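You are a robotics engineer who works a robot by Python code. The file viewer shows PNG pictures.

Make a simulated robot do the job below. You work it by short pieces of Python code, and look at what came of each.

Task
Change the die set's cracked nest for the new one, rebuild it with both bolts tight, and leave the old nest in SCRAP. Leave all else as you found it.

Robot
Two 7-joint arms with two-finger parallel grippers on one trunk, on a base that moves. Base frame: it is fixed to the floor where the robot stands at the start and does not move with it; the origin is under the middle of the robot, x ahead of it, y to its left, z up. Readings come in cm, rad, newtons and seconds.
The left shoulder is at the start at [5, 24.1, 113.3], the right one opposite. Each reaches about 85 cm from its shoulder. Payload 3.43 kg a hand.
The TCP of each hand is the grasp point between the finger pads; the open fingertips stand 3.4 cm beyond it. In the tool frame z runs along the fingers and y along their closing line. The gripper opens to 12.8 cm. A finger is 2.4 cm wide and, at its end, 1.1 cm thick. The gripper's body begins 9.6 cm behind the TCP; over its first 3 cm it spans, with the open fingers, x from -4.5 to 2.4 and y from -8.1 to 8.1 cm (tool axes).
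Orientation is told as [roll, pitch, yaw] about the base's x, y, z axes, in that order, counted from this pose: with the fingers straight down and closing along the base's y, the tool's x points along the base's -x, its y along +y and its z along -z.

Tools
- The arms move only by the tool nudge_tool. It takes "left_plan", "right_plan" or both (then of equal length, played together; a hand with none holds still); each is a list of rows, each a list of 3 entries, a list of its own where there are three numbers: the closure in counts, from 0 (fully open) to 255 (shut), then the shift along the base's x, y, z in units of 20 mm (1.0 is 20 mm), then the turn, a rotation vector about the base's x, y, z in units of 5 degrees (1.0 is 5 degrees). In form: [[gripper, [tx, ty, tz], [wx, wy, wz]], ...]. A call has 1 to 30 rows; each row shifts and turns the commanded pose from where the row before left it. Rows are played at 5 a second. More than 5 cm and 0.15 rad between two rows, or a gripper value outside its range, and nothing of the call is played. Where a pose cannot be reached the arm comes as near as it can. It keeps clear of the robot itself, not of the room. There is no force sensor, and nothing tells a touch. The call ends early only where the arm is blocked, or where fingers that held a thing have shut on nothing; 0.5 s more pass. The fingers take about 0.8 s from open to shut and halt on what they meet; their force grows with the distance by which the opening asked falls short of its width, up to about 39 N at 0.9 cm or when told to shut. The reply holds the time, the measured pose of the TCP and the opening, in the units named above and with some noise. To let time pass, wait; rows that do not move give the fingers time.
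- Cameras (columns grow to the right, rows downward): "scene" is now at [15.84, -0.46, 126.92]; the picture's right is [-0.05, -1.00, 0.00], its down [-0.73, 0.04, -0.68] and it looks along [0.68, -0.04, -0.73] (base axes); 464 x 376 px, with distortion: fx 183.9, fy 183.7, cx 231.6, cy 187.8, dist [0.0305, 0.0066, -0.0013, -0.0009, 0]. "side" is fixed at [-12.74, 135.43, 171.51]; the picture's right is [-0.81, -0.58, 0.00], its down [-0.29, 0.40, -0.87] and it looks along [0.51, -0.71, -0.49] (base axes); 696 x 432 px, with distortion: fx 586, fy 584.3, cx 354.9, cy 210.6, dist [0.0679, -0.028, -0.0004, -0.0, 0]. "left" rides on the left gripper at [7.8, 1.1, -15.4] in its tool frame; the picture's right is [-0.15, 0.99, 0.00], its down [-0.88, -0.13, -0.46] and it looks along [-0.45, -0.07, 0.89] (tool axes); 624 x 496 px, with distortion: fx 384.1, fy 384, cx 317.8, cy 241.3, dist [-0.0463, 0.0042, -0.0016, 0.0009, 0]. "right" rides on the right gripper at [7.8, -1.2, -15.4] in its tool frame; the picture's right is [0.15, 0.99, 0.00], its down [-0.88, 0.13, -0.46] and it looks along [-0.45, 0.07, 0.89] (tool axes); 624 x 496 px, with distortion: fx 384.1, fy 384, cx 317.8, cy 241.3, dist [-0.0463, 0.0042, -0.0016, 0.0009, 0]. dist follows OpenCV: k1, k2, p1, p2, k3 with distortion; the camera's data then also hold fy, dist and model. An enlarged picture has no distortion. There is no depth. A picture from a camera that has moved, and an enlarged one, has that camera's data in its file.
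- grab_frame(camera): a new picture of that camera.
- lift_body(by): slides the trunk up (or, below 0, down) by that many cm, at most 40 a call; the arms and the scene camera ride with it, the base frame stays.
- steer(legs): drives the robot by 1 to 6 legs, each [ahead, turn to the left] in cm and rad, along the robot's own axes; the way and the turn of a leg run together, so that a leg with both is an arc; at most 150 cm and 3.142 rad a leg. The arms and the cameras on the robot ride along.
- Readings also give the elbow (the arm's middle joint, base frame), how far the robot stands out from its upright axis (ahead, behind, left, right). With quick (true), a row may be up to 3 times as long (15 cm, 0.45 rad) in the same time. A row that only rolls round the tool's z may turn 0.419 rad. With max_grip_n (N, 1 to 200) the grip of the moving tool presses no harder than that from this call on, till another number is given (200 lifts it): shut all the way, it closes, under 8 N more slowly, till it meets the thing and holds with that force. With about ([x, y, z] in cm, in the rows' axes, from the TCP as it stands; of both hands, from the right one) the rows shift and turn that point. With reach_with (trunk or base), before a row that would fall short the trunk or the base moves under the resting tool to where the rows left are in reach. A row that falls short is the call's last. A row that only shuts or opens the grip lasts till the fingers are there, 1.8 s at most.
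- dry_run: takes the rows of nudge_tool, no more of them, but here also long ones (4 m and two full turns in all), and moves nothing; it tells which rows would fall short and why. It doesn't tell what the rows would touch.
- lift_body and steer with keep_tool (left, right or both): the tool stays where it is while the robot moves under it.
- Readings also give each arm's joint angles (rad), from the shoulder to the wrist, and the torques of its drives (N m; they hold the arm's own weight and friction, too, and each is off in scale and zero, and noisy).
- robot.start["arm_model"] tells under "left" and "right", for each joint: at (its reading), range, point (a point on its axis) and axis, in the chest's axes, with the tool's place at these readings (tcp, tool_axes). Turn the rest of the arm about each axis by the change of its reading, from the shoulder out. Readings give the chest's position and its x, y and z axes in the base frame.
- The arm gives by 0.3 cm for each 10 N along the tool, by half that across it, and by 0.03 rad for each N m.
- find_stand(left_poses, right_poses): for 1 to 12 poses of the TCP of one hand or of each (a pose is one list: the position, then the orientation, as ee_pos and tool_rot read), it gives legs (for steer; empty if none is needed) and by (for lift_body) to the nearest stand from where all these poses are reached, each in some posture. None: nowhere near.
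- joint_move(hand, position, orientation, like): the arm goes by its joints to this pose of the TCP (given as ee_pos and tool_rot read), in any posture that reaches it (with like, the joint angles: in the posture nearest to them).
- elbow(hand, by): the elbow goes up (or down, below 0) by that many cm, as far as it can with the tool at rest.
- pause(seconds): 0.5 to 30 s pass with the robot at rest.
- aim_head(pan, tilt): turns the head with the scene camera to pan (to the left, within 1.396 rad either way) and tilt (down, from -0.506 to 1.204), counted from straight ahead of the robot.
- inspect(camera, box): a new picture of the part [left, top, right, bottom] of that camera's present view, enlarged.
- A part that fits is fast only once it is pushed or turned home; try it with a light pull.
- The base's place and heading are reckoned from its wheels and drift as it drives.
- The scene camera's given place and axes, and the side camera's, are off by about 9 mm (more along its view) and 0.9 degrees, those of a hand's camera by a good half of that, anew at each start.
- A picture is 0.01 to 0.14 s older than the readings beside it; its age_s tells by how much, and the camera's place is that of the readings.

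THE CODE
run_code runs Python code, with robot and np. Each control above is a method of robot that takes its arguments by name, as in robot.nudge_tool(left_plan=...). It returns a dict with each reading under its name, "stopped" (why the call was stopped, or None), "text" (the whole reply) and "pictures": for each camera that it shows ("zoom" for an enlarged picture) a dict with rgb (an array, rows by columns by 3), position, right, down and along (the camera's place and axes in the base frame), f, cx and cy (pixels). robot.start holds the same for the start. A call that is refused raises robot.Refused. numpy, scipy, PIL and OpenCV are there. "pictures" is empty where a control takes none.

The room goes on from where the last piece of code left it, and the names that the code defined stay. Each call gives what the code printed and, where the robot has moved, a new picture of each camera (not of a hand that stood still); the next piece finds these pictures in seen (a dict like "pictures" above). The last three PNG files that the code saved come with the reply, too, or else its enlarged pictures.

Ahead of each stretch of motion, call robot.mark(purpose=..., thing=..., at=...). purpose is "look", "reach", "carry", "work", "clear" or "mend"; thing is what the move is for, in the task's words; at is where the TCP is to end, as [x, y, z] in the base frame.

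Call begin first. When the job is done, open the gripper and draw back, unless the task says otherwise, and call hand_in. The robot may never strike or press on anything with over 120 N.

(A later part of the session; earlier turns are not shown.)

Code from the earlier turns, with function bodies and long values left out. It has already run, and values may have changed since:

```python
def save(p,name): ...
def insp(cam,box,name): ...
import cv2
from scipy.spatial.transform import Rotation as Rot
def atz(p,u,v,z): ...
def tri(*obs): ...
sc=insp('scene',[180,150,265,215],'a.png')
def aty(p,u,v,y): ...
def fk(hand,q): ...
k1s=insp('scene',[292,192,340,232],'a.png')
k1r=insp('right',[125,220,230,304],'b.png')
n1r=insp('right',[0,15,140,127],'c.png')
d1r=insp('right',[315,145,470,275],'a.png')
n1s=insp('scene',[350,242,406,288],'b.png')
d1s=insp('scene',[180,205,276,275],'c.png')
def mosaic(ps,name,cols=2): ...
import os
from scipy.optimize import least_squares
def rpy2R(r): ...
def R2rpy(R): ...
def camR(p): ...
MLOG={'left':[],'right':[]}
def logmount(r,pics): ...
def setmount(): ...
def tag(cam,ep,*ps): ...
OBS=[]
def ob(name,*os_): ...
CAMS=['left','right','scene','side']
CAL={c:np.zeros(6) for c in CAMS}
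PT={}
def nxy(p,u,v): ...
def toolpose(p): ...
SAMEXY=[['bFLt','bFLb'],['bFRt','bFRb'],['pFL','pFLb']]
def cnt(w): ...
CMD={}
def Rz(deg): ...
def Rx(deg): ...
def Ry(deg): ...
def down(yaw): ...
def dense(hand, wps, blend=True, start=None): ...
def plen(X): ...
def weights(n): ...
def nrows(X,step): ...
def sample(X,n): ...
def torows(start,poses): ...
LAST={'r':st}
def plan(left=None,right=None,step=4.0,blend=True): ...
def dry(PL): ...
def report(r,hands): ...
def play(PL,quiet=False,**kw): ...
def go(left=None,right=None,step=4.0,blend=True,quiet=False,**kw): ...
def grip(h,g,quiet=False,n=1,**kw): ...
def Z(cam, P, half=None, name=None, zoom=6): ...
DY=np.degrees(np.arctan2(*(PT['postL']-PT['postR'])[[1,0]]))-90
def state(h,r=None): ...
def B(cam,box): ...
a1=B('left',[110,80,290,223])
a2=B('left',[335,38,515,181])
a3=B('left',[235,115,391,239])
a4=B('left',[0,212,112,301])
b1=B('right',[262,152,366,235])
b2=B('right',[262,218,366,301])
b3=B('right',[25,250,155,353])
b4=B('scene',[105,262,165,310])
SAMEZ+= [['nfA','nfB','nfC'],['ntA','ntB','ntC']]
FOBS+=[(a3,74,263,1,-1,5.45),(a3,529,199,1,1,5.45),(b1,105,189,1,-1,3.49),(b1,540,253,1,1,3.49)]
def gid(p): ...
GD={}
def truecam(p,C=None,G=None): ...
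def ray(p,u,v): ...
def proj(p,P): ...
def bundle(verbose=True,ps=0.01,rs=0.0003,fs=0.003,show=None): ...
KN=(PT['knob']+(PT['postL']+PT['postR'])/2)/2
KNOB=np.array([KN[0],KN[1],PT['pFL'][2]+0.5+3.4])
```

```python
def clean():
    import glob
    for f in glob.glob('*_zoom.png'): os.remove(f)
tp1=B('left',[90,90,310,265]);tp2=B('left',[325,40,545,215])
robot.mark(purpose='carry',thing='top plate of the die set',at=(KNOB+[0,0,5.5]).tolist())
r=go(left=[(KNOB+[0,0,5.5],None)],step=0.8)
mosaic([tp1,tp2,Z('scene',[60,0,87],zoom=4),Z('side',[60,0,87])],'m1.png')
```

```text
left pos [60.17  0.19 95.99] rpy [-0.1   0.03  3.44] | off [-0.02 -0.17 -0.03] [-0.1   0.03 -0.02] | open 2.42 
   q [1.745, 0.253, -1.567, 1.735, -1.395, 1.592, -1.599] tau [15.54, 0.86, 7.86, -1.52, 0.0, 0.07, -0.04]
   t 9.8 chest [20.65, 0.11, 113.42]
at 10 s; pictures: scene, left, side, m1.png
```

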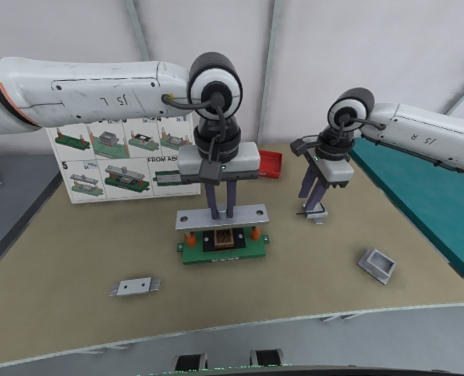

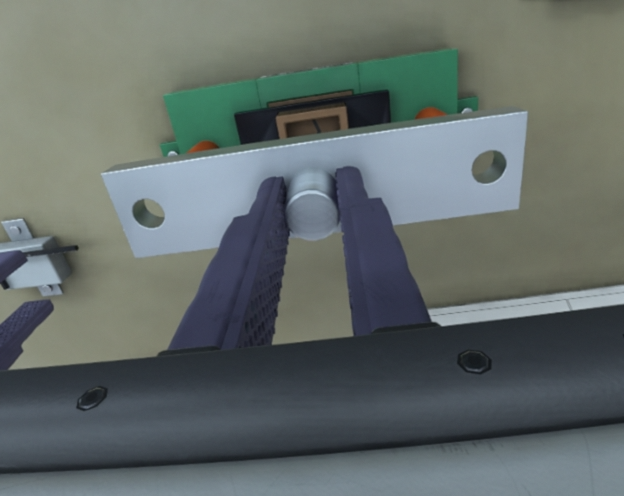

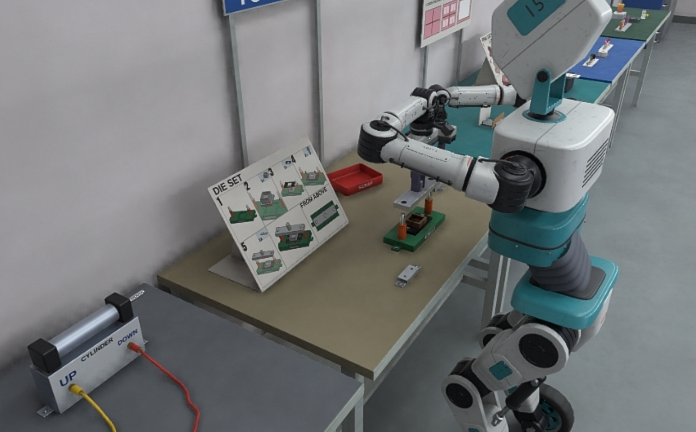

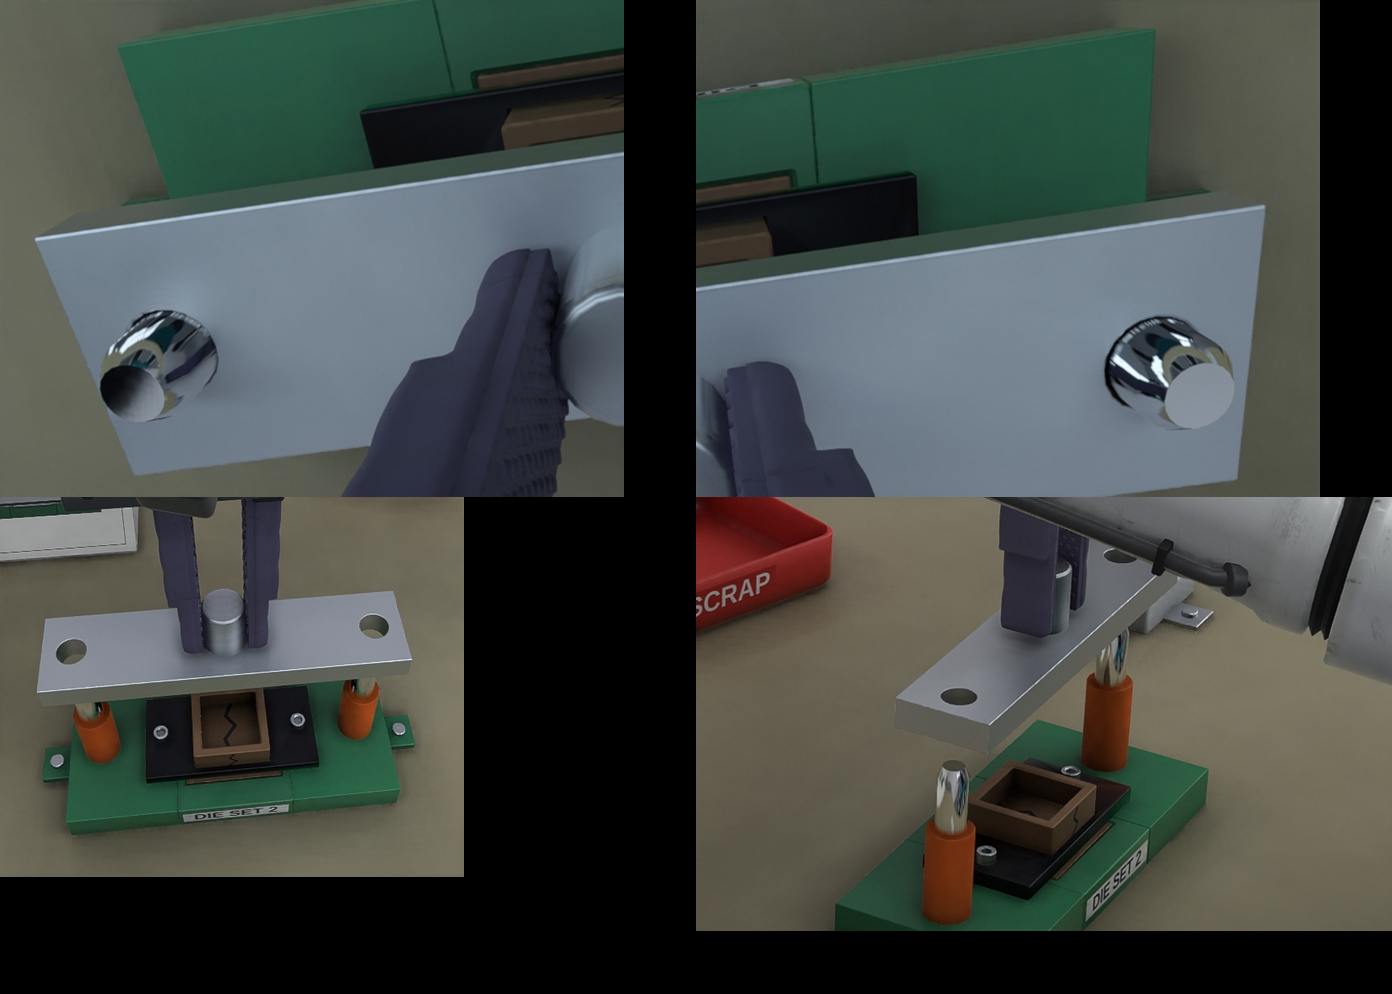

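```python
TPARK=np.array([63,35,83.4])
robot.mark(purpose='carry',thing='top plate of the die set',at=TPARK.tolist())
r=go(left=[([62,22,96],None),([63,35,89],None),(TPARK+[0,0,1.0],None)],step=3.5,quiet=True)
r=go(left=[(TPARK,None)],step=0.6)
c1=Z('scene',[60,3.5,81.5]);c2=Z('scene',[60,-3.5,81.5]);c3=Z('side',[60,0,82]);c4=Z('side',TPARK-[0,0,4])
mosaic([c1,c2,c3,c4],'m1.png')
```

```text
STOPPED t: 12.2
left_ee_pos: [62.69, 29.8, 91.86]
left_tool_rot: [-0.003, 0.002, 0.059]
left_opening: 0.01
left_joint angles: [1.667, 1.098, -1.618, 1.944, -1.513, 1.59, -2.238]
left_joint torques: [10.83, -0.99, 6.3, -0.07, -0.07, 0.15, 0.07]
left_elbow: [41.23, 50.94, 114.53]
right_ee_pos: [68.19, -23.47, 89.22]
right_tool_rot: [-0.001, 0.002, -1.51]
right_opening: 3.48
right_joint angles: [1.452, 0.834, -1.431, 1.73, -1.639, 1.634, -0.742]
right_joint torques: [13.65, -0.28, 4.82, 0.45, -0.01, 0.1, 0.07]
right_elbow: [48.08, -45.61, 110.98]
left joints allow a turn about the tool's z of: [0.698, -5.236]
trunk travel left (down, up): [-30.4, 9.7]
robot x, y, heading: [20.23, -0.14, 0.002]
stands out: [54.2, 28.0, 57.1, 52.3]
chest position: [20.53, 0.16, 113.33]
chest axes: [[1.0, 0.0016, 0.0001], [-0.0016, 1.0, -0.0003], [-0.0001, 0.0003, 1.0]]
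head pan, tilt: [-0.052, 0.819]
stopped in row 11 (left hand): the held thing left the tool; the commanded pose is now the measured one
left pos [62.66 29.6  91.93] rpy [-0.29  0.19  3.47] | off [-0.34 -5.4   7.53] [-0.3   0.17  0.01] | open 0.01 
   q [1.667, 1.098, -1.618, 1.944, -1.513, 1.59, -2.238] tau [10.83, -0.99, 6.3, -0.07, -0.07, 0.15, 0.07]
Traceback (most recent call last):
  File "code21", line 4, in <module>
    r=go(left=[([62,22,96],None),([63,35,89],None),(TPARK+[0,0,1.0],None)],step=3.5,quiet=True)
  File "code15", line 77, in go
    def go(left=None,right=None,step=4.0,blend=True,quiet=False,**kw): return play(plan(left,right,step,blend),quiet,**kw)
                                                                              ~~~~^^^^^^^^^^^^^^^^^^^^^^^^^^^^^^^^^^^^^^^^
  File "code15", line 74, in play
    print('STOPPED',r['text']); report(r,PL); raise RuntimeError('stopped')
                                              ^^^^^^^^^^^^^^^^^^^^^^^^^^^^^
RuntimeError: stopped
at 12 s; pictures: scene, left, side
```

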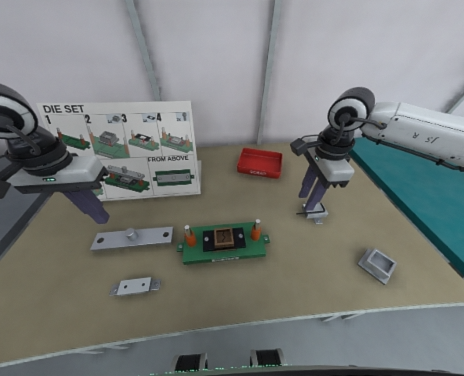

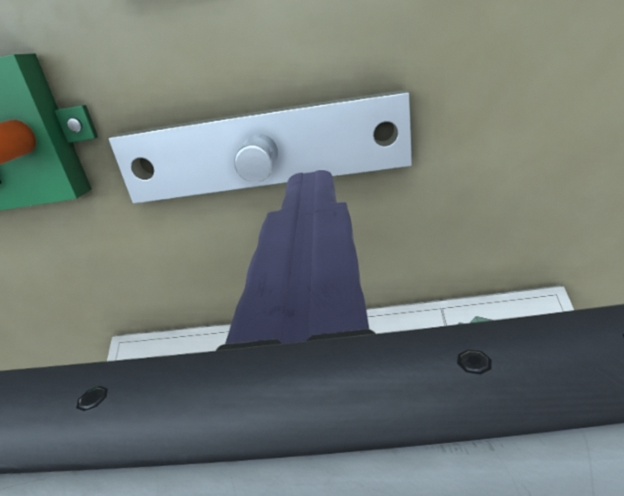

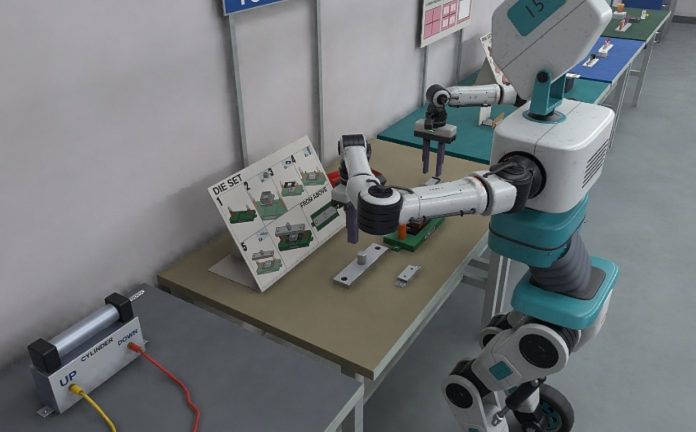

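```python
X=dense('left',[([62,22,96],None),([63,35,89],None),(TPARK+[0,0,1.0],None)],start=[KNOB+[0,0,5.5],down(DY),255.])
print([(r_[0],np.round(r_[1],2).tolist()) for r_ in torows([KNOB+[0,0,5.5],down(DY),255.],sample(X,nrows(X,3.5)))])
def resync(h):
    r=LAST['r']; t,R=state(h)
    CMD[h][0]=(2*t+np.array(r[h+'_ee_pos']))/3; CMD[h][1]=Rot.from_matrix([R,R,rpy2R(r[h+'_tool_rot'])]).mean().as_matrix()
resync('left')
e1=B('left',[90,70,270,213]);e2=B('left',[250,70,430,213]);e3=B('left',[0,40,220,215]);e4=Z('side',[61.5,25,80])
mosaic([e1,e2,e3,e4],'m1.png')
c1=Z('scene',[60,3.5,81.5]);c2=Z('scene',[60,-3.5,81.5]);c3=Z('side',[60,0,82]);c4=Z('scene',[61.5,25,80],zoom=4)
print(mosaic([c1,c2,c3,c4],'m2.png'))
```

```text
[(255, [0.07, 0.81, -0.0]), (255, [0.12, 1.38, -0.0]), (255, [0.14, 1.62, -0.0]), (255, [0.14, 1.62, -0.0]), (255, [0.14, 1.62, -0.0]), (255, [0.14, 1.62, -0.0]), (255, [0.14, 1.62, -0.03]), (255, [0.12, 1.53, -0.51]), (255, [0.11, 1.43, -0.77]), (255, [0.11, 1.43, -0.77]), (255, [0.11, 1.43, -0.77]), (255, [0.09, 1.13, -1.09]), (255, [0.01, 0.09, -1.21]), (255, [0.0, 0.0, -0.65])]
(434, 696)
at 12 s; pictures: m1.png, m2.png
```

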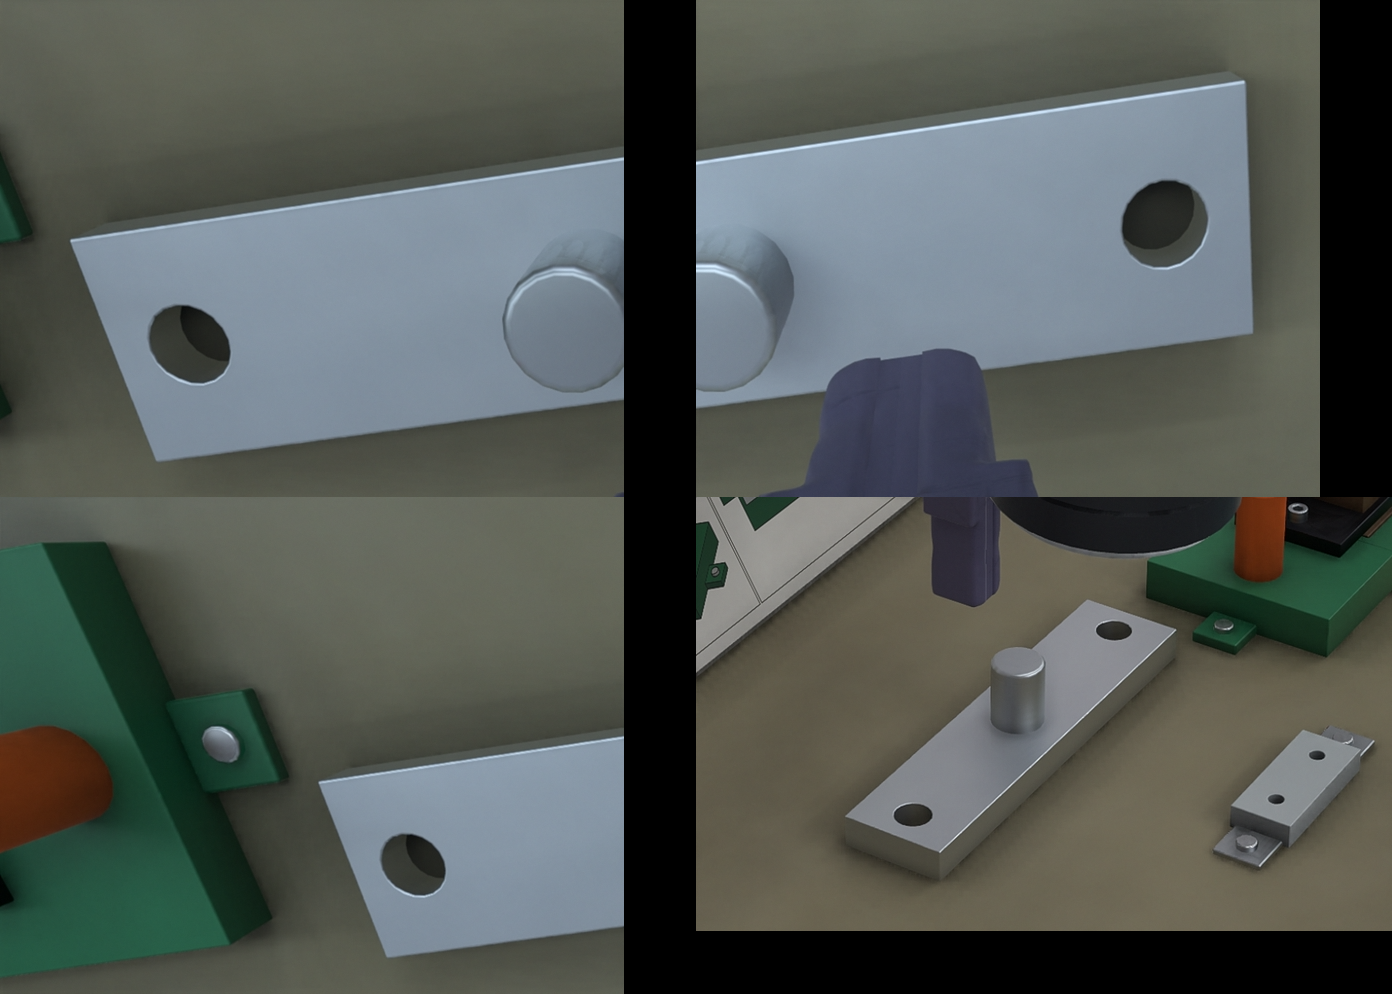

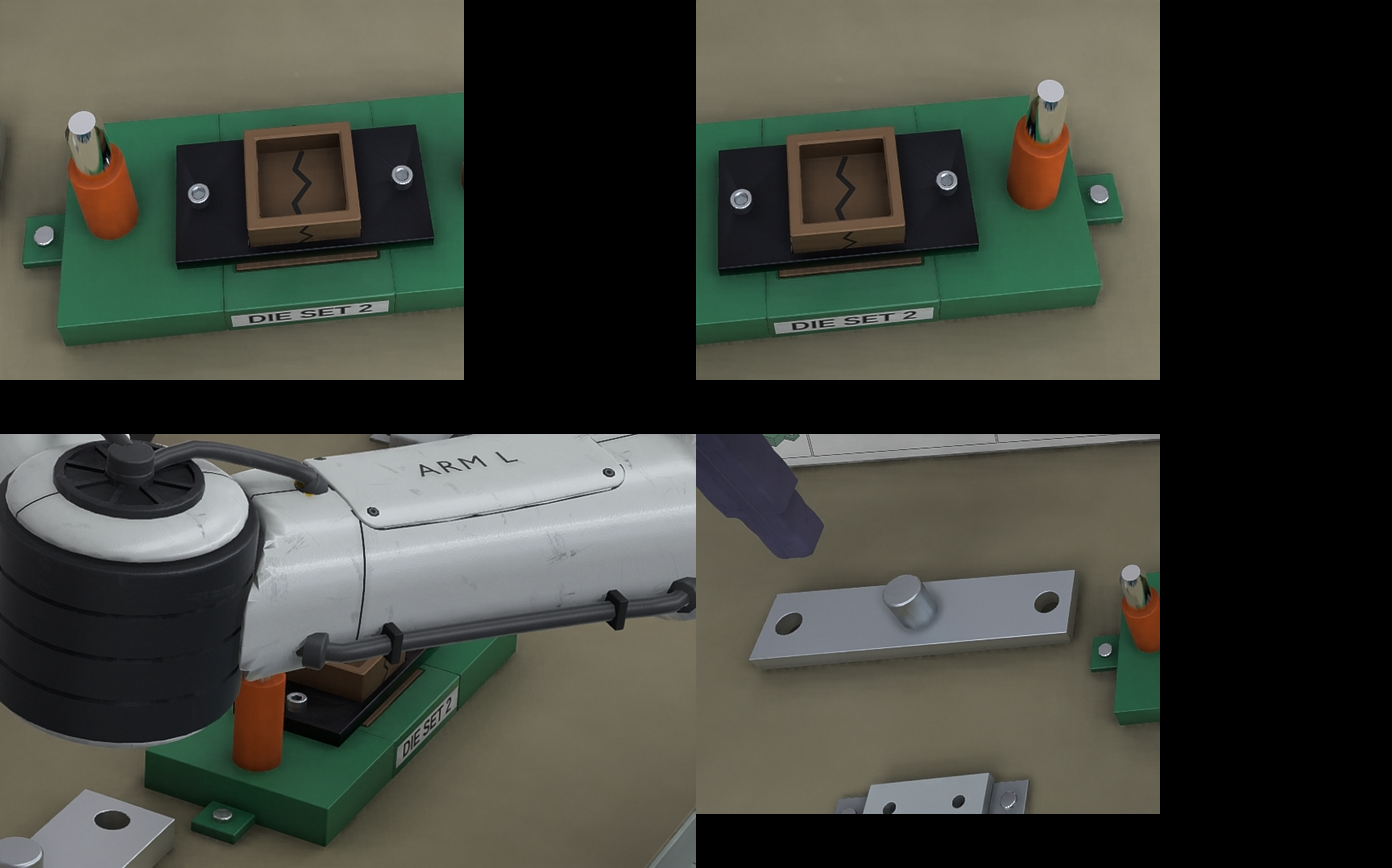

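```python
ob('postL',(c1,82,122.5),(c4,435,139));ob('tabL',(c1,44,235.5),(e3,220,248),(e4,528,128),(c4,409,216));ob('bFLt',(c1,57,327),(e3,45,46),(e4,631,121));ob('bFLb',(c1,65,346),(e3,106,45),(e4,630,159))
ob('bBLt',(e3,229,447),(e4,451,63))
ob('postR',(c2,354,91));ob('tabR',(c2,403,194));ob('bFRt',(c2,405,284))
ob('boltL',(c1,198.5,193),(c3,297,264))
ob('bFRt',(tp1,121,45));ob('bFLt',(tp2,459,33));ob('postR',(tp1,133,394));ob('postL',(tp2,503,395))
ob('qFR',(e1,71,240),(e4,480,133),(c4,375,194));ob('qBR',(e1,157,461),(e4,392,103),(c4,379,136));ob('qFL',(e2,549,81),(e4,245,355),(c4,55,226));ob('qBL',(e2,557,333),(e4,149,321),(c4,81,160))
ob('qknob',(e1,564,331),(e4,322,165),(c4,208,158))
ob('hole1',(e4,621,258.5));ob('hole2',(e4,580,302.5))
SAMEZ.append(['qFR','qBR','qFL','qBL'])
bundle(True,0.05,0.0012,0.001)
CEN=(PT['postL']+PT['postR'])/2; DY=np.degrees(np.arctan2(*(PT['postL']-PT['postR'])[[1,0]]))-90
def die(P): return Rz(-DY)@(np.array(P)-[CEN[0],CEN[1],0])
def W(x,y,z): return Rz(DY)@np.array([x,y,z])+[CEN[0],CEN[1],0]
zb=PT['boltL'][2]
print(CEN,DY,'boltL',die(PT['boltL']),'boltR',die(atz(c1,402,174.5,zb)))
for n,(u,v,z) in dict(nFL=(247,227,82.5),nFR=(360,219,82.5),nBL=(245,128,82.5),nBR=(350,122,82.5),cFL=(177,263,80.8),cFR=(434,239,80.8),cBL=(177,145,80.8),cBR=(416,125,80.8)).items(): print(n,die(atz(c1,u,v,z)).round(2))
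print(die(tri((c1,177,263),(c3,338,301))[0]))
```

```text
rms 0.67 cost 76.0 negloglik 670.2
left [ 0.2645  0.5908  1.2373 -0.0074 -0.0038 -0.0034  0.0003] +- [0.0375 0.041  0.0712 0.002  0.0017 0.0012 0.001 ]
right [ 0.2048  0.2019  0.517   0.0087  0.0021  0.0008 -0.0003] +- [0.0366 0.0421 0.0724 0.002  0.0017 0.0012 0.001 ]
scene [ 0.4632 -0.1089 -1.2688 -0.0022 -0.0048 -0.0075 -0.0001] +- [0.1013 0.1208 0.1039 0.0024 0.0019 0.0013 0.001 ]
side [ 0.1741  0.3104 -0.9394 -0.0008  0.0044  0.0027 -0.    ] +- [0.3606 0.3824 0.4375 0.0025 0.0024 0.0025 0.001 ]
odo [-0.2555  0.1498 -0.0023] +- [0.0808 0.1342 0.0022]
fing [1.1819 3.4002 0.0916] +- [0.0089 0.02   0.0183]
bBLt [64.5   11.548 80.195] [0.05 0.05 0.09]
bFLb [54.569 11.    78.124] [0.04 0.04 0.09]
bFLt [54.578 10.991 80.187] [0.04 0.04 0.08]
bFRb [ 55.842 -10.892  78.124] [0.04 0.04 0.09]
bFRt [ 55.848 -10.889  80.178] [0.04 0.04 0.08]
boltL [59.88   5.014 81.615] [0.06 0.05 0.1 ]
five [ 68.266 -27.158  80.592] [0.05 0.06 0.11]
hc1 [51.574 18.351 79.189] [0.05 0.05 0.1 ]
hc2 [51.174 25.307 79.183] [0.05 0.06 0.1 ]
hole1 [50.009 19.745 79.187] [0.05 0.05 0.1 ]
hole2 [49.778 23.747 79.189] [0.05 0.05 0.1 ]
keytip [ 67.972 -22.427  80.355] [0.05 0.05 0.1 ]
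knob [60.172  0.331 89.723] [0.04 0.03 0.09]
nfA [ 48.04  -38.342  78.951] [0.06 0.08 0.11]
nfB [ 52.966 -34.389  78.948] [0.05 0.07 0.11]
nfC [ 56.933 -39.322  78.951] [0.05 0.08 0.11]
ntA [ 49.057 -38.475  81.301] [0.06 0.08 0.1 ]
ntB [ 52.844 -35.409  81.312] [0.05 0.07 0.1 ]
ntC [ 55.87  -39.159  81.299] [0.06 0.08 0.1 ]
pBL [61.985 10.909 86.623] [0.04 0.04 0.08]
pBR [63.215 -9.961 86.624] [0.04 0.03 0.08]
pFL [57.088 10.622 86.616] [0.04 0.04 0.08]
pFLb [57.07  10.62  85.156] [0.04 0.04 0.08]
pFR [ 58.315 -10.242  86.612] [0.04 0.03 0.08]
postL [59.631  9.087 88.458] [0.04 0.03 0.08]
postR [60.663 -8.429 88.47 ] [0.04 0.03 0.08]
qBL [64.295 36.372 79.585] [0.07 0.07 0.1 ]
qBR [65.446 15.419 79.59 ] [0.06 0.05 0.1 ]
qFL [59.339 36.064 79.593] [0.06 0.07 0.1 ]
qFR [60.533 15.133 79.587] [0.05 0.05 0.1 ]
qknob [62.425 25.652 82.683] [0.05 0.05 0.1 ]
tabL [59.455 12.504 78.912] [0.05 0.04 0.09]
tabR [ 60.9   -11.837  78.851] [0.06 0.04 0.12]
  out bFRt ('right', np.float64(26.43), np.float64(-15.98), np.float64(115.25)) [ 2.9 -0.9]
  out qFR ('scene', np.float64(36.4), np.float64(-0.33), np.float64(126.84)) [-3.8  3.8]
fing res [-0.   0.1  0.4  0.2 -0.  -0.3 -0.   1.   0.   0.7  0.2 -1.2  0.1  0.2 -0.1 -0.1 -1.2 -0.3  0.8 -0.9  0.4  0.9 -0.9 -0.3]
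[60.147   0.3292 88.4642] 3.371572742716097 boltL [ 0.0089  4.692  81.6154] boltR [ 0.0228 -4.698  81.6154]
nFL [-2.28  2.51 82.5 ]
nFR [-2.4  -2.47 82.5 ]
nBL [ 2.67  2.41 82.5 ]
nBR [ 2.5  -2.53 82.5 ]
cFL [-2.84  5.75 80.8 ]
cFR [-2.87 -5.8  80.8 ]
cBL [ 3.09  5.78 80.8 ]
cBR [ 3.03 -5.82 80.8 ]
[-2.8644  5.7392 80.92  ]
at 12 s; pictures: none, as the robot has not moved
```

```python
zk=PT['keytip'][2]
kt=PT['keytip'];kl=atz(b2,228,330,zk);ks0=atz(b2,276,398,zk);ks1=atz(b2,483,425,zk)
l=(kt-kl)/np.linalg.norm(kt-kl); s=np.array([l[1],-l[0],0])
corner=kl+l*(((ks0+ks1)/2-kl)@l)
KL=(kt-corner)@l; KS=(ks1-corner)@s
print('l',l,np.degrees(np.arctan2(l[1],l[0])),'corner',corner,'KL',KL,'KS',KS,'short dir',np.degrees(np.arctan2(*(ks1-ks0)[[1,0]])),'block edge r',(atz(b1,400,362,zk-0.3)-corner)@l)
KYAW=np.degrees(np.arctan2(l[1],l[0]))-180
KGRIP=corner+l*8.0+[0,0,2.7]; print(KGRIP,KYAW)
KEYREST=dict(corner=corner.copy(),l=l.copy(),s=s.copy())
# hand-over frames
def handover(C,a=45,rl=3.8,dl=2.6):
    RL=Rx(-a)@down(0); RR=Rx(90-a)@down(180)
    l_=np.array([1.,0,0])
    return (C+l_*rl-RL[:,2]*dl,RL),(C+l_*8.0-RR[:,2]*2.7,RR)
HC=np.array([55,-6,95.])
HL,HR=handover(HC); print(HL,HR)
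PL=plan(right=[(KGRIP,down(KYAW)),(KGRIP+[0,0,5],None),([66,-17,93],Rx(20)@down(-135)),HR]);dry(PL)
PL=plan(left=[([61,18,98],Rx(-20)@down(2),cnt(2.5)),(HL[0]-HL[1][:,2]*4,HL[1]),HL]);dry(PL)
```

```text
l [-0.0649  0.9979  0.    ] 93.72002799979309 corner [ 68.569  -31.6075  80.3545] KL 9.199666397319394 KS 3.287074878938733 short dir 3.0931747413133084 block edge r 5.751118005383504
[ 68.0499 -23.6244  83.0545] -86.27997200020691
(array([58.8   , -4.1615, 96.8385]), array([[-1.    ,  0.    ,  0.    ],
       [ 0.    ,  0.7071, -0.7071],
       [ 0.    , -0.7071, -0.7071]])) (array([63.    , -7.9092, 96.9092]), array([[ 1.    , -0.    ,  0.    ],
       [-0.    , -0.7071,  0.7071],
       [-0.    , -0.7071, -0.7071]]))
18 rows; every row is in reach
11 rows; every row is in reach
at 12 s; pictures: scene, side
```

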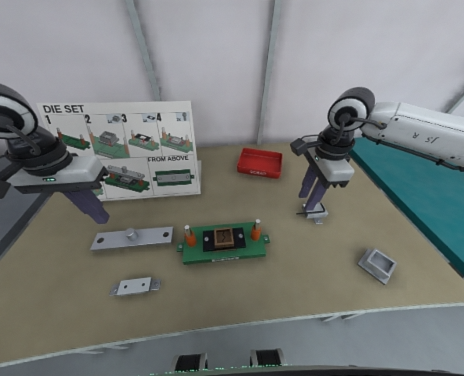

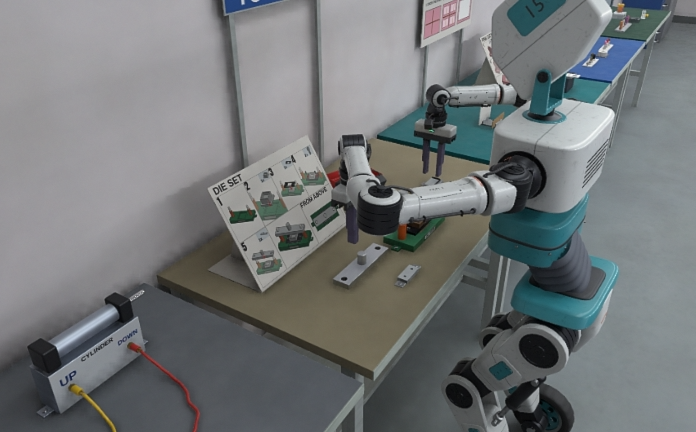

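```python
robot.mark(purpose='reach',thing='hex key',at=KGRIP.tolist())
r=go(right=[(KGRIP,down(KYAW),cnt(1.8))],step=2.0)
g1=Z('right',corner+l*7.5,zoom=5)
r=grip('right',255)
g2=Z('right',corner+l*7.5,zoom=5); g3=Z('scene',corner+l*5); g4=Z('side',corner+l*5)
mosaic([g1,g2,g3,g4],'m1.png')
```

```text
right pos [ 68.07 -23.82  83.16] rpy [ -0.23   0.05 -86.55] | off [ 0.02 -0.19  0.1 ] [ 0.04  0.23 -0.27] | open 1.97 
   q [1.347, 0.827, -1.477, 1.707, -1.726, 1.524, -0.752] tau [14.15, 0.92, 4.9, 0.93, 0.02, -0.12, 0.09]
   t 13.4 chest [20.54, 0.13, 113.32]
right pos [ 68.07 -23.8   83.16] rpy [ -0.2    0.05 -86.54] | off [ 0.02 -0.18  0.1 ] [ 0.04  0.21 -0.26] | open 0.44 
   q [1.347, 0.827, -1.477, 1.707, -1.726, 1.524, -0.752] tau [13.68, 0.74, 4.8, 0.71, 0.06, -0.09, 0.05]
   t 14.4 chest [20.54, 0.13, 113.32]
at 14 s; pictures: scene, right, side, m1.png
```

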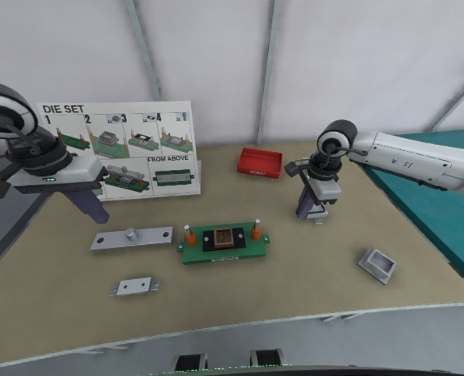

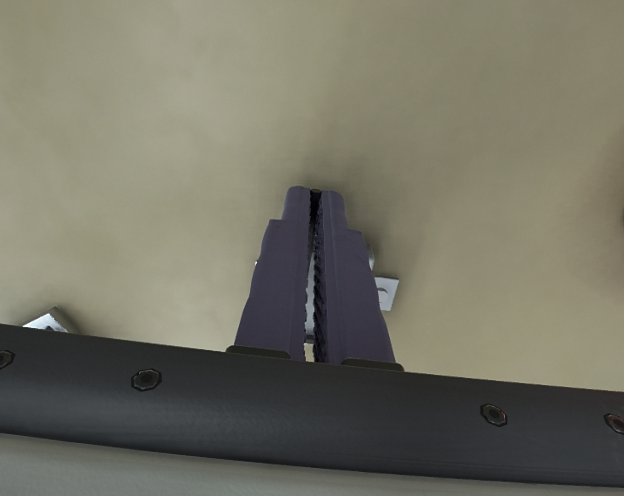

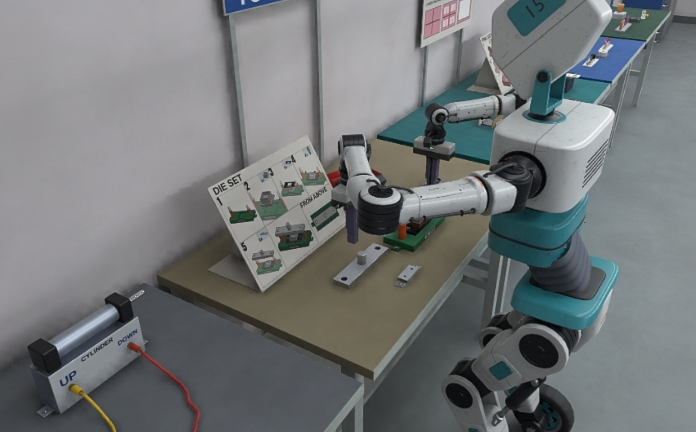

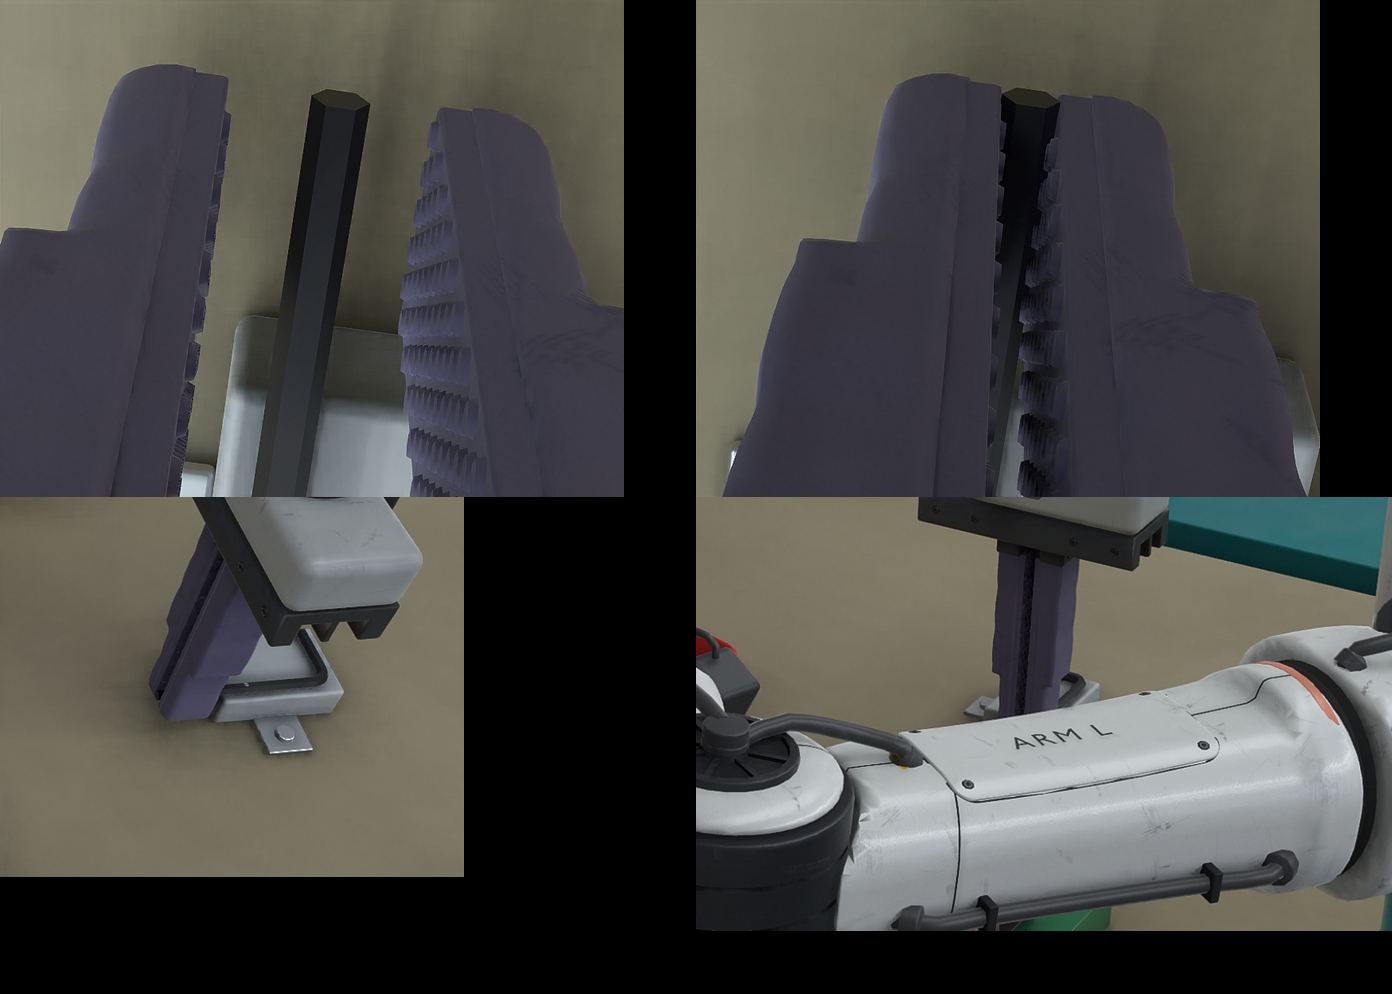

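```python
HC=np.array([58,-17,92.]); HL,HR=handover(HC)
robot.mark(purpose='carry',thing='hex key, to pass it to the left hand',at=HR[0].tolist())
r=go(right=[(KGRIP+[0,0,4],None),([67,-21,91],Rx(18)@down(-130)),HR],left=[([62.5,20,96],Rx(-3)@down(2),cnt(2)),([62.5,1,97],Rx(-12)@down(1),cnt(2.4))],step=4.0)
BL=PT['boltL'];BR=W(0.01,-4.695,BL[2])
h1=Z('left',BL);h2=Z('left',BR);h3=Z('left',PT['postL']-[2,0,2],zoom=3);h4=Z('left',PT['postR']-[2,0,2],zoom=3)
mosaic([h1,h2,h3,h4],'m1.png')
i1=Z('scene',HC+[3,0,0],zoom=5);i2=Z('side',HC+[3,0,0]);i3=Z('left',HC+[3,0,0],zoom=3)
mosaic([i1,i2,i3],'m2.png')
```

```text
left pos [62.52  0.78 97.05] rpy [-11.88   0.31   0.95] | off [ 0.02 -0.22  0.05] [ 0.11  0.11 -0.03] | open 2.33 
   q [1.696, 0.405, -1.508, 1.763, -1.395, 1.459, -1.758] tau [13.37, 0.66, 6.6, -0.57, -0.04, -0.28, 0.02]
right pos [ 66.04 -18.85  93.89] rpy [-44.91  -0.05 179.92] | off [ 0.04  0.06 -0.02] [-0.09  0.05 -0.08] | open 0.44 
   q [1.237, 1.117, -1.229, 1.751, -1.037, 1.206, 0.501] tau [11.44, 2.51, 5.35, 0.16, 0.87, -0.49, 0.0]
   t 18.1 chest [20.53, 0.14, 113.38]
at 18 s; pictures: scene, right, left, side, m1.png, m2.png
```

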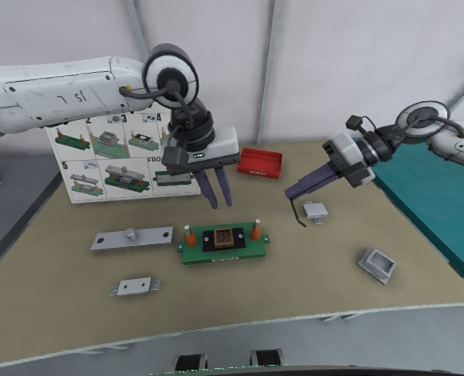

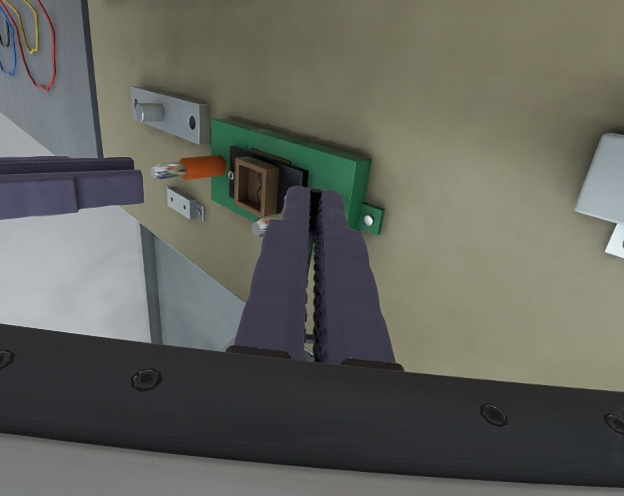

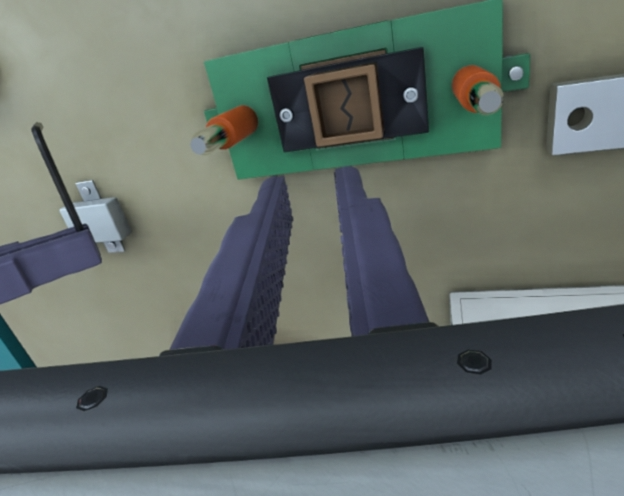

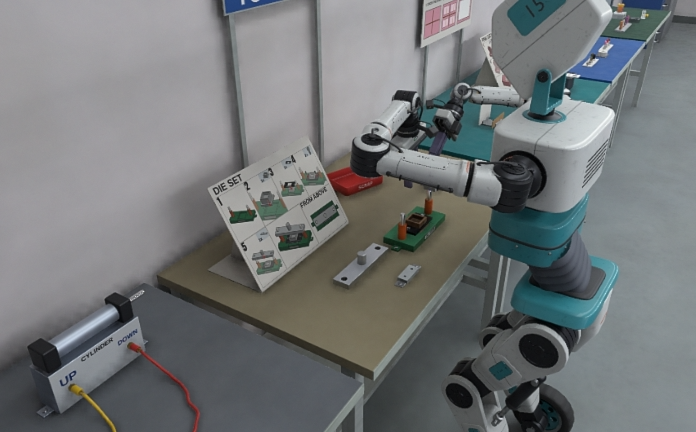

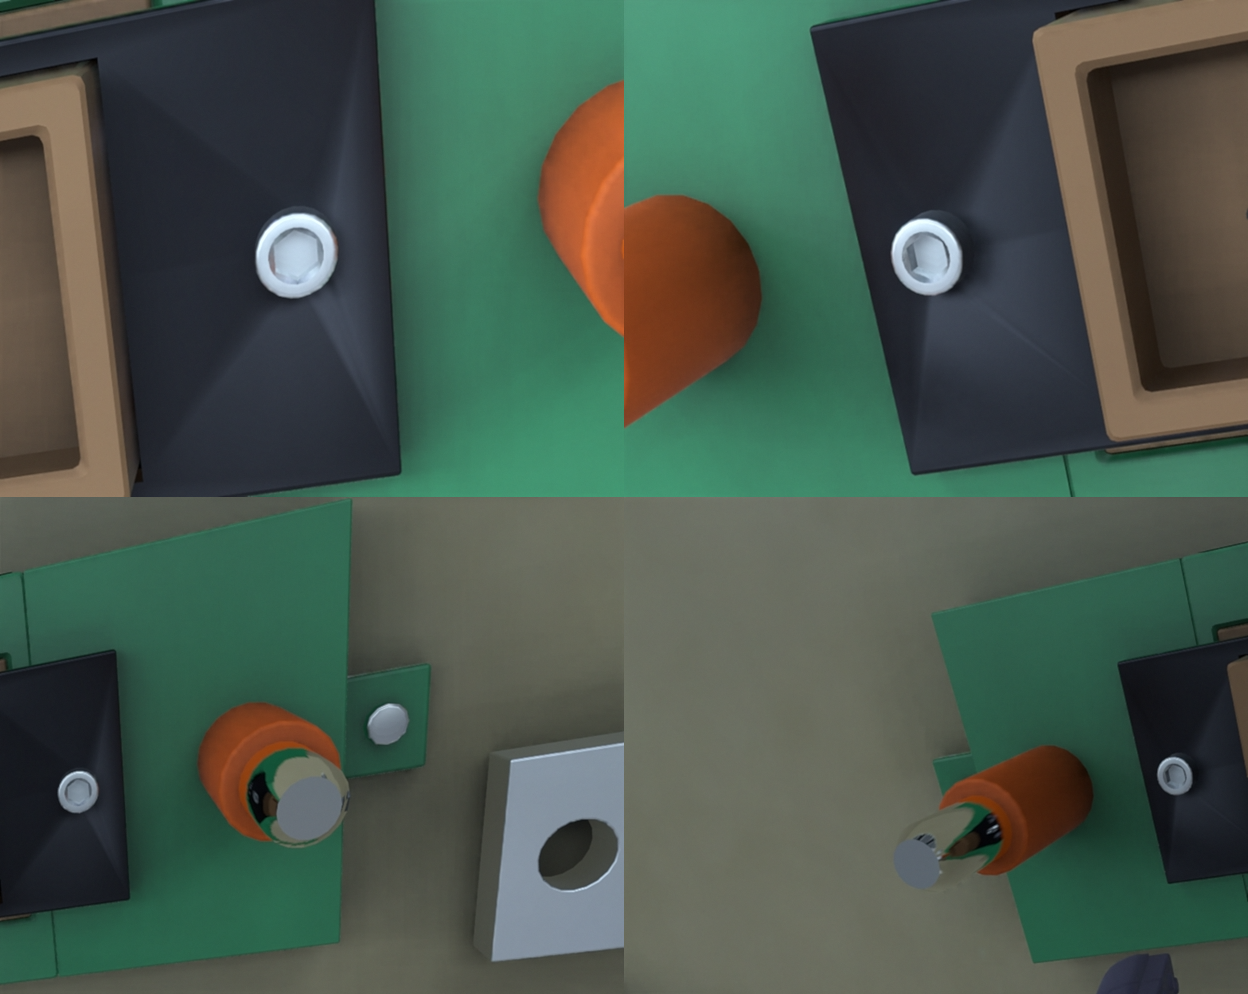

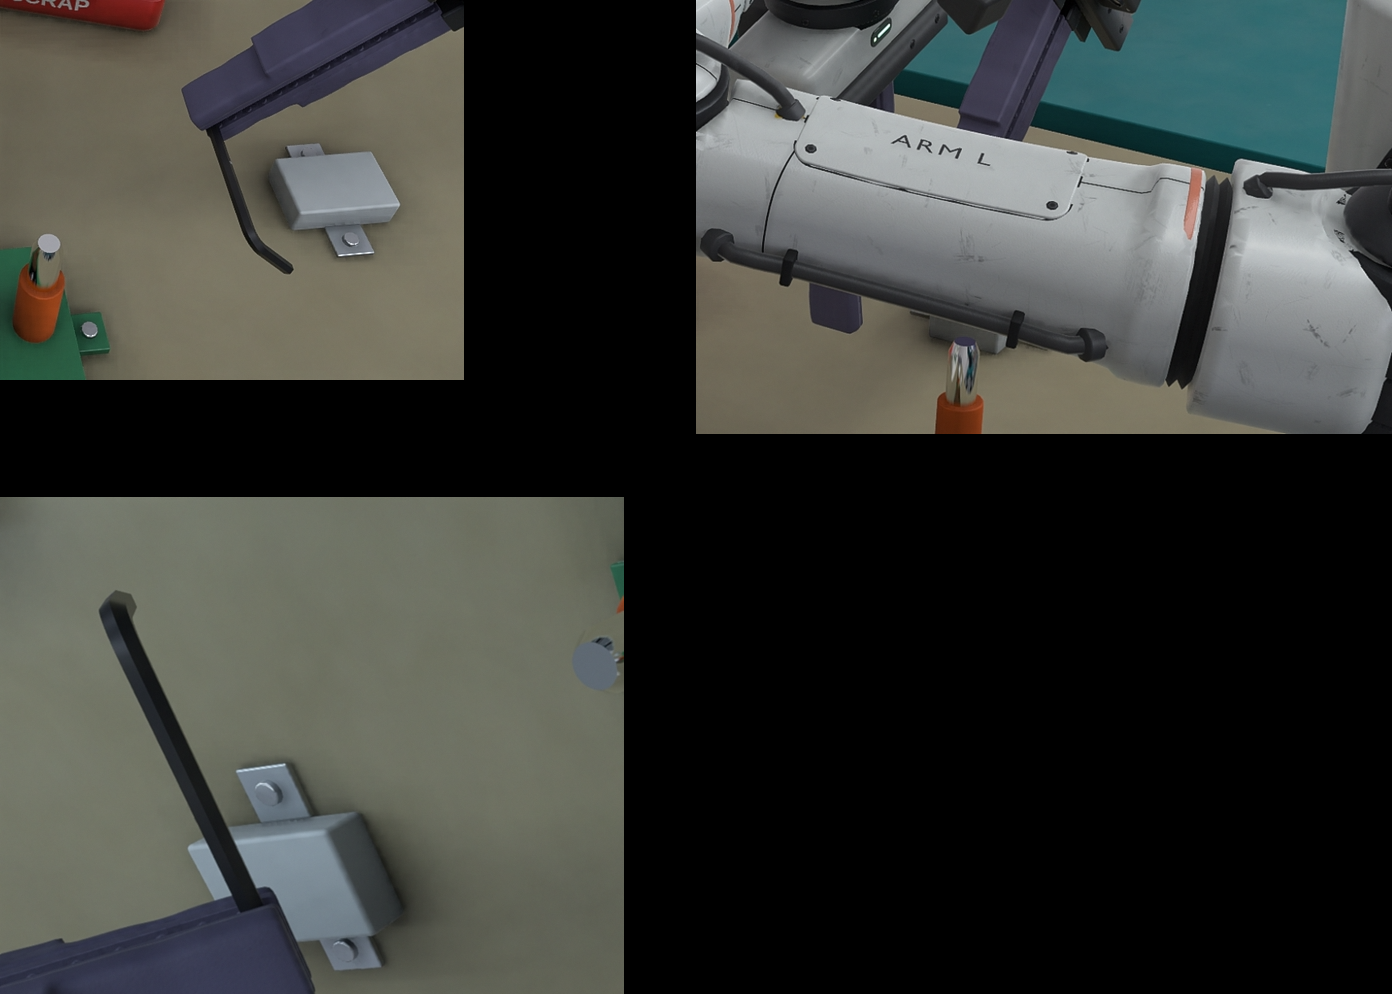

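```python
OBS[:]=[o for o in OBS if not(o[0]=='qFR' and o[1] is c4)]
ob('boltL',(h1,296.5,255));ob('boltR',(h2,303,256.5),(c1,402,174.5))
ob('postL',(h3,309,311));ob('tabL',(h3,389,226.5));ob('bFLt',(h3,352,3));ob('bBLt',(h3,339,445));ob('qFR',(h3,511,262));ob('qBR',(h3,492,464))
ob('postR',(h4,292,366),(i1,49,244),(i2,268,341));ob('bFRt',(h4,307,118));ob('tabR',(i1,90,329.5))
ob('bBRt',(h4,409,465),(d1r,110,421),(i1,30,247))
ob('cFL',(h3,117,154),(c1,177,263),(c3,338,301));ob('cBL',(h3,129,402),(c1,177,145));ob('cFR',(h2,186,30),(c1,434,239));ob('cBR',(h2,289,475),(c1,416,125))
SAMEZ[1].append('bBRt');SAMEZ+=[['boltL','boltR'],['cFL','cBL','cFR','cBR']]
bundle(True,0.05,0.0012,0.001,show=['boltL','boltR','postL','postR','cFL','cBL','cFR','cBR'])
CEN=(PT['postL']+PT['postR'])/2; DY=np.degrees(np.arctan2(*(PT['postL']-PT['postR'])[[1,0]]))-90
print(DY,[die(PT[n]).round(3) for n in ['boltL','boltR','cFL','cBL','cFR','cBR']])
def rect(p,C,half=0.8,n=480,gain=True,R=np.eye(3)):
    # view of the plane through C as from above: up = +x, left = +y
    a=np.linspace(half,-half,n); XX,YY=np.meshgrid(a,a,indexing='ij')
    uv=proj(p,np.array(C)+np.stack([XX,YY,0*XX],-1)@R.T).astype(np.float32)
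    im=cv2.remap(p['rgb'],uv[...,0],uv[...,1],cv2.INTER_CUBIC)
    return im
def keylines(C,l,s,KL=9.2,KS=3.29,rb=0.65):
    n=np.cross(l,s); lines=[]
    ctr=[(C+l*KL,s)]+[(C+rb*(l+s)-rb*(np.cos(a)*s+np.sin(a)*l),np.cos(a)*s+np.sin(a)*l) for a in np.linspace(0,np.pi/2,7)]+[(C+s*KS,l)]
    for k in range(6):
        a=k*np.pi/3; lines.append(np.array([c+0.2887*(np.cos(a)*u+np.sin(a)*n) for c,u in ctr]))
    lines+= [np.array([ln[j] for ln in lines[:6]]+[lines[0][j]]) for j in (0,-1)]
    return lines
def overlay(p,lines,box=None,k=2,gamma=0.7,col=(255,255,0)):
    im=(255*(p['rgb']/255.)**gamma).astype(np.uint8)
    if box is None: box=[0,0,im.shape[1],im.shape[0]]
    im=cv2.resize(im[box[1]:box[3],box[0]:box[2]],None,fx=k,fy=k,interpolation=cv2.INTER_CUBIC)
    for ln in lines:
        uv=((proj(p,ln)-box[:2]+0.5)*k-0.5)
        cv2.polylines(im,[np.round(uv*16).astype(np.int32)],False,col,1,cv2.LINE_AA,4)
    return im
def enh(im):
    g=cv2.cvtColor(im,cv2.COLOR_RGB2GRAY).astype(float); g=np.clip((g-110)/130,0,1)*255
    return np.dstack([g]*3).astype(np.uint8)
mosaic([enh(rect(h1,PT['boltL'],0.6)),enh(rect(h2,PT['boltR'],0.6))],'m1.png')
t,R=state('right'); kc=t+R@np.array([-7.85,0,2.78])
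KLn=keylines(kc,R[:,0],R[:,1]); print(kc)
mosaic([overlay(i1,KLn,[160,70,330,290],3),overlay(i3,KLn,[60,70,330,450],2)],'m2.png')
```

```text
rms 1.40 cost 119.8 negloglik 801.4
left [ 0.2538  0.5874  1.2127 -0.0078 -0.0033 -0.0028  0.0004] +- [0.035  0.0374 0.0701 0.0018 0.0016 0.0011 0.001 ]
right [ 0.1982  0.1989  0.4935  0.0084  0.0024  0.0009 -0.0003] +- [0.0361 0.0411 0.0719 0.0019 0.0016 0.0012 0.001 ]
scene [ 0.4843 -0.1186 -1.3058 -0.0015 -0.0049 -0.0074 -0.0001] +- [0.0964 0.1155 0.1019 0.0023 0.0018 0.0013 0.001 ]
side [ 0.1799  0.3213 -0.8482 -0.0005  0.0044  0.0031 -0.    ] +- [0.3548 0.3762 0.423  0.0025 0.0024 0.0024 0.001 ]
odo [-0.2543  0.1299 -0.0022] +- [0.0788 0.1329 0.0022]
fing [1.1831 3.3981 0.0973] +- [0.0089 0.02   0.0181]
boltL [59.889  5.005 81.659] [0.04 0.03 0.1 ]
boltR [60.443 -4.365 81.659] [0.04 0.04 0.1 ]
cBL [62.772  6.243 80.989] [0.05 0.04 0.09]
cBR [63.454 -5.294 80.986] [0.05 0.04 0.09]
cFL [56.931  5.933 80.987] [0.04 0.04 0.09]
cFR [57.614 -5.649 80.986] [0.04 0.04 0.09]
postL [59.639  9.077 88.498] [0.04 0.03 0.08]
postR [60.661 -8.443 88.513] [0.04 0.03 0.08]
  out bFRt ('right', np.float64(26.43), np.float64(-15.98), np.float64(115.25)) [ 2.8 -0.9]
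  out bBRt ('scene', np.float64(36.4), np.float64(-0.36), np.float64(126.89)) [23.4 -0.7]
fing res [-0.   0.3  0.4  0.3 -0.2 -0.3 -0.1  0.9  0.1  0.7  0.3 -1.2  0.   0.1 -0.1 -0.2 -1.4 -0.2  0.9 -0.9  0.3  0.8 -0.7 -0.3]
3.340367375032514 [array([ 0.013,  4.695, 81.659]), array([ 0.019, -4.691, 81.659]), array([-2.886,  5.794, 80.987]), array([ 2.962,  5.763, 80.989]), array([-2.88 , -5.809, 80.986]), array([ 2.972, -5.795, 80.986])]
[ 58.1948 -16.8766  91.9274]
at 18 s; pictures: m1.png, m2.png
```

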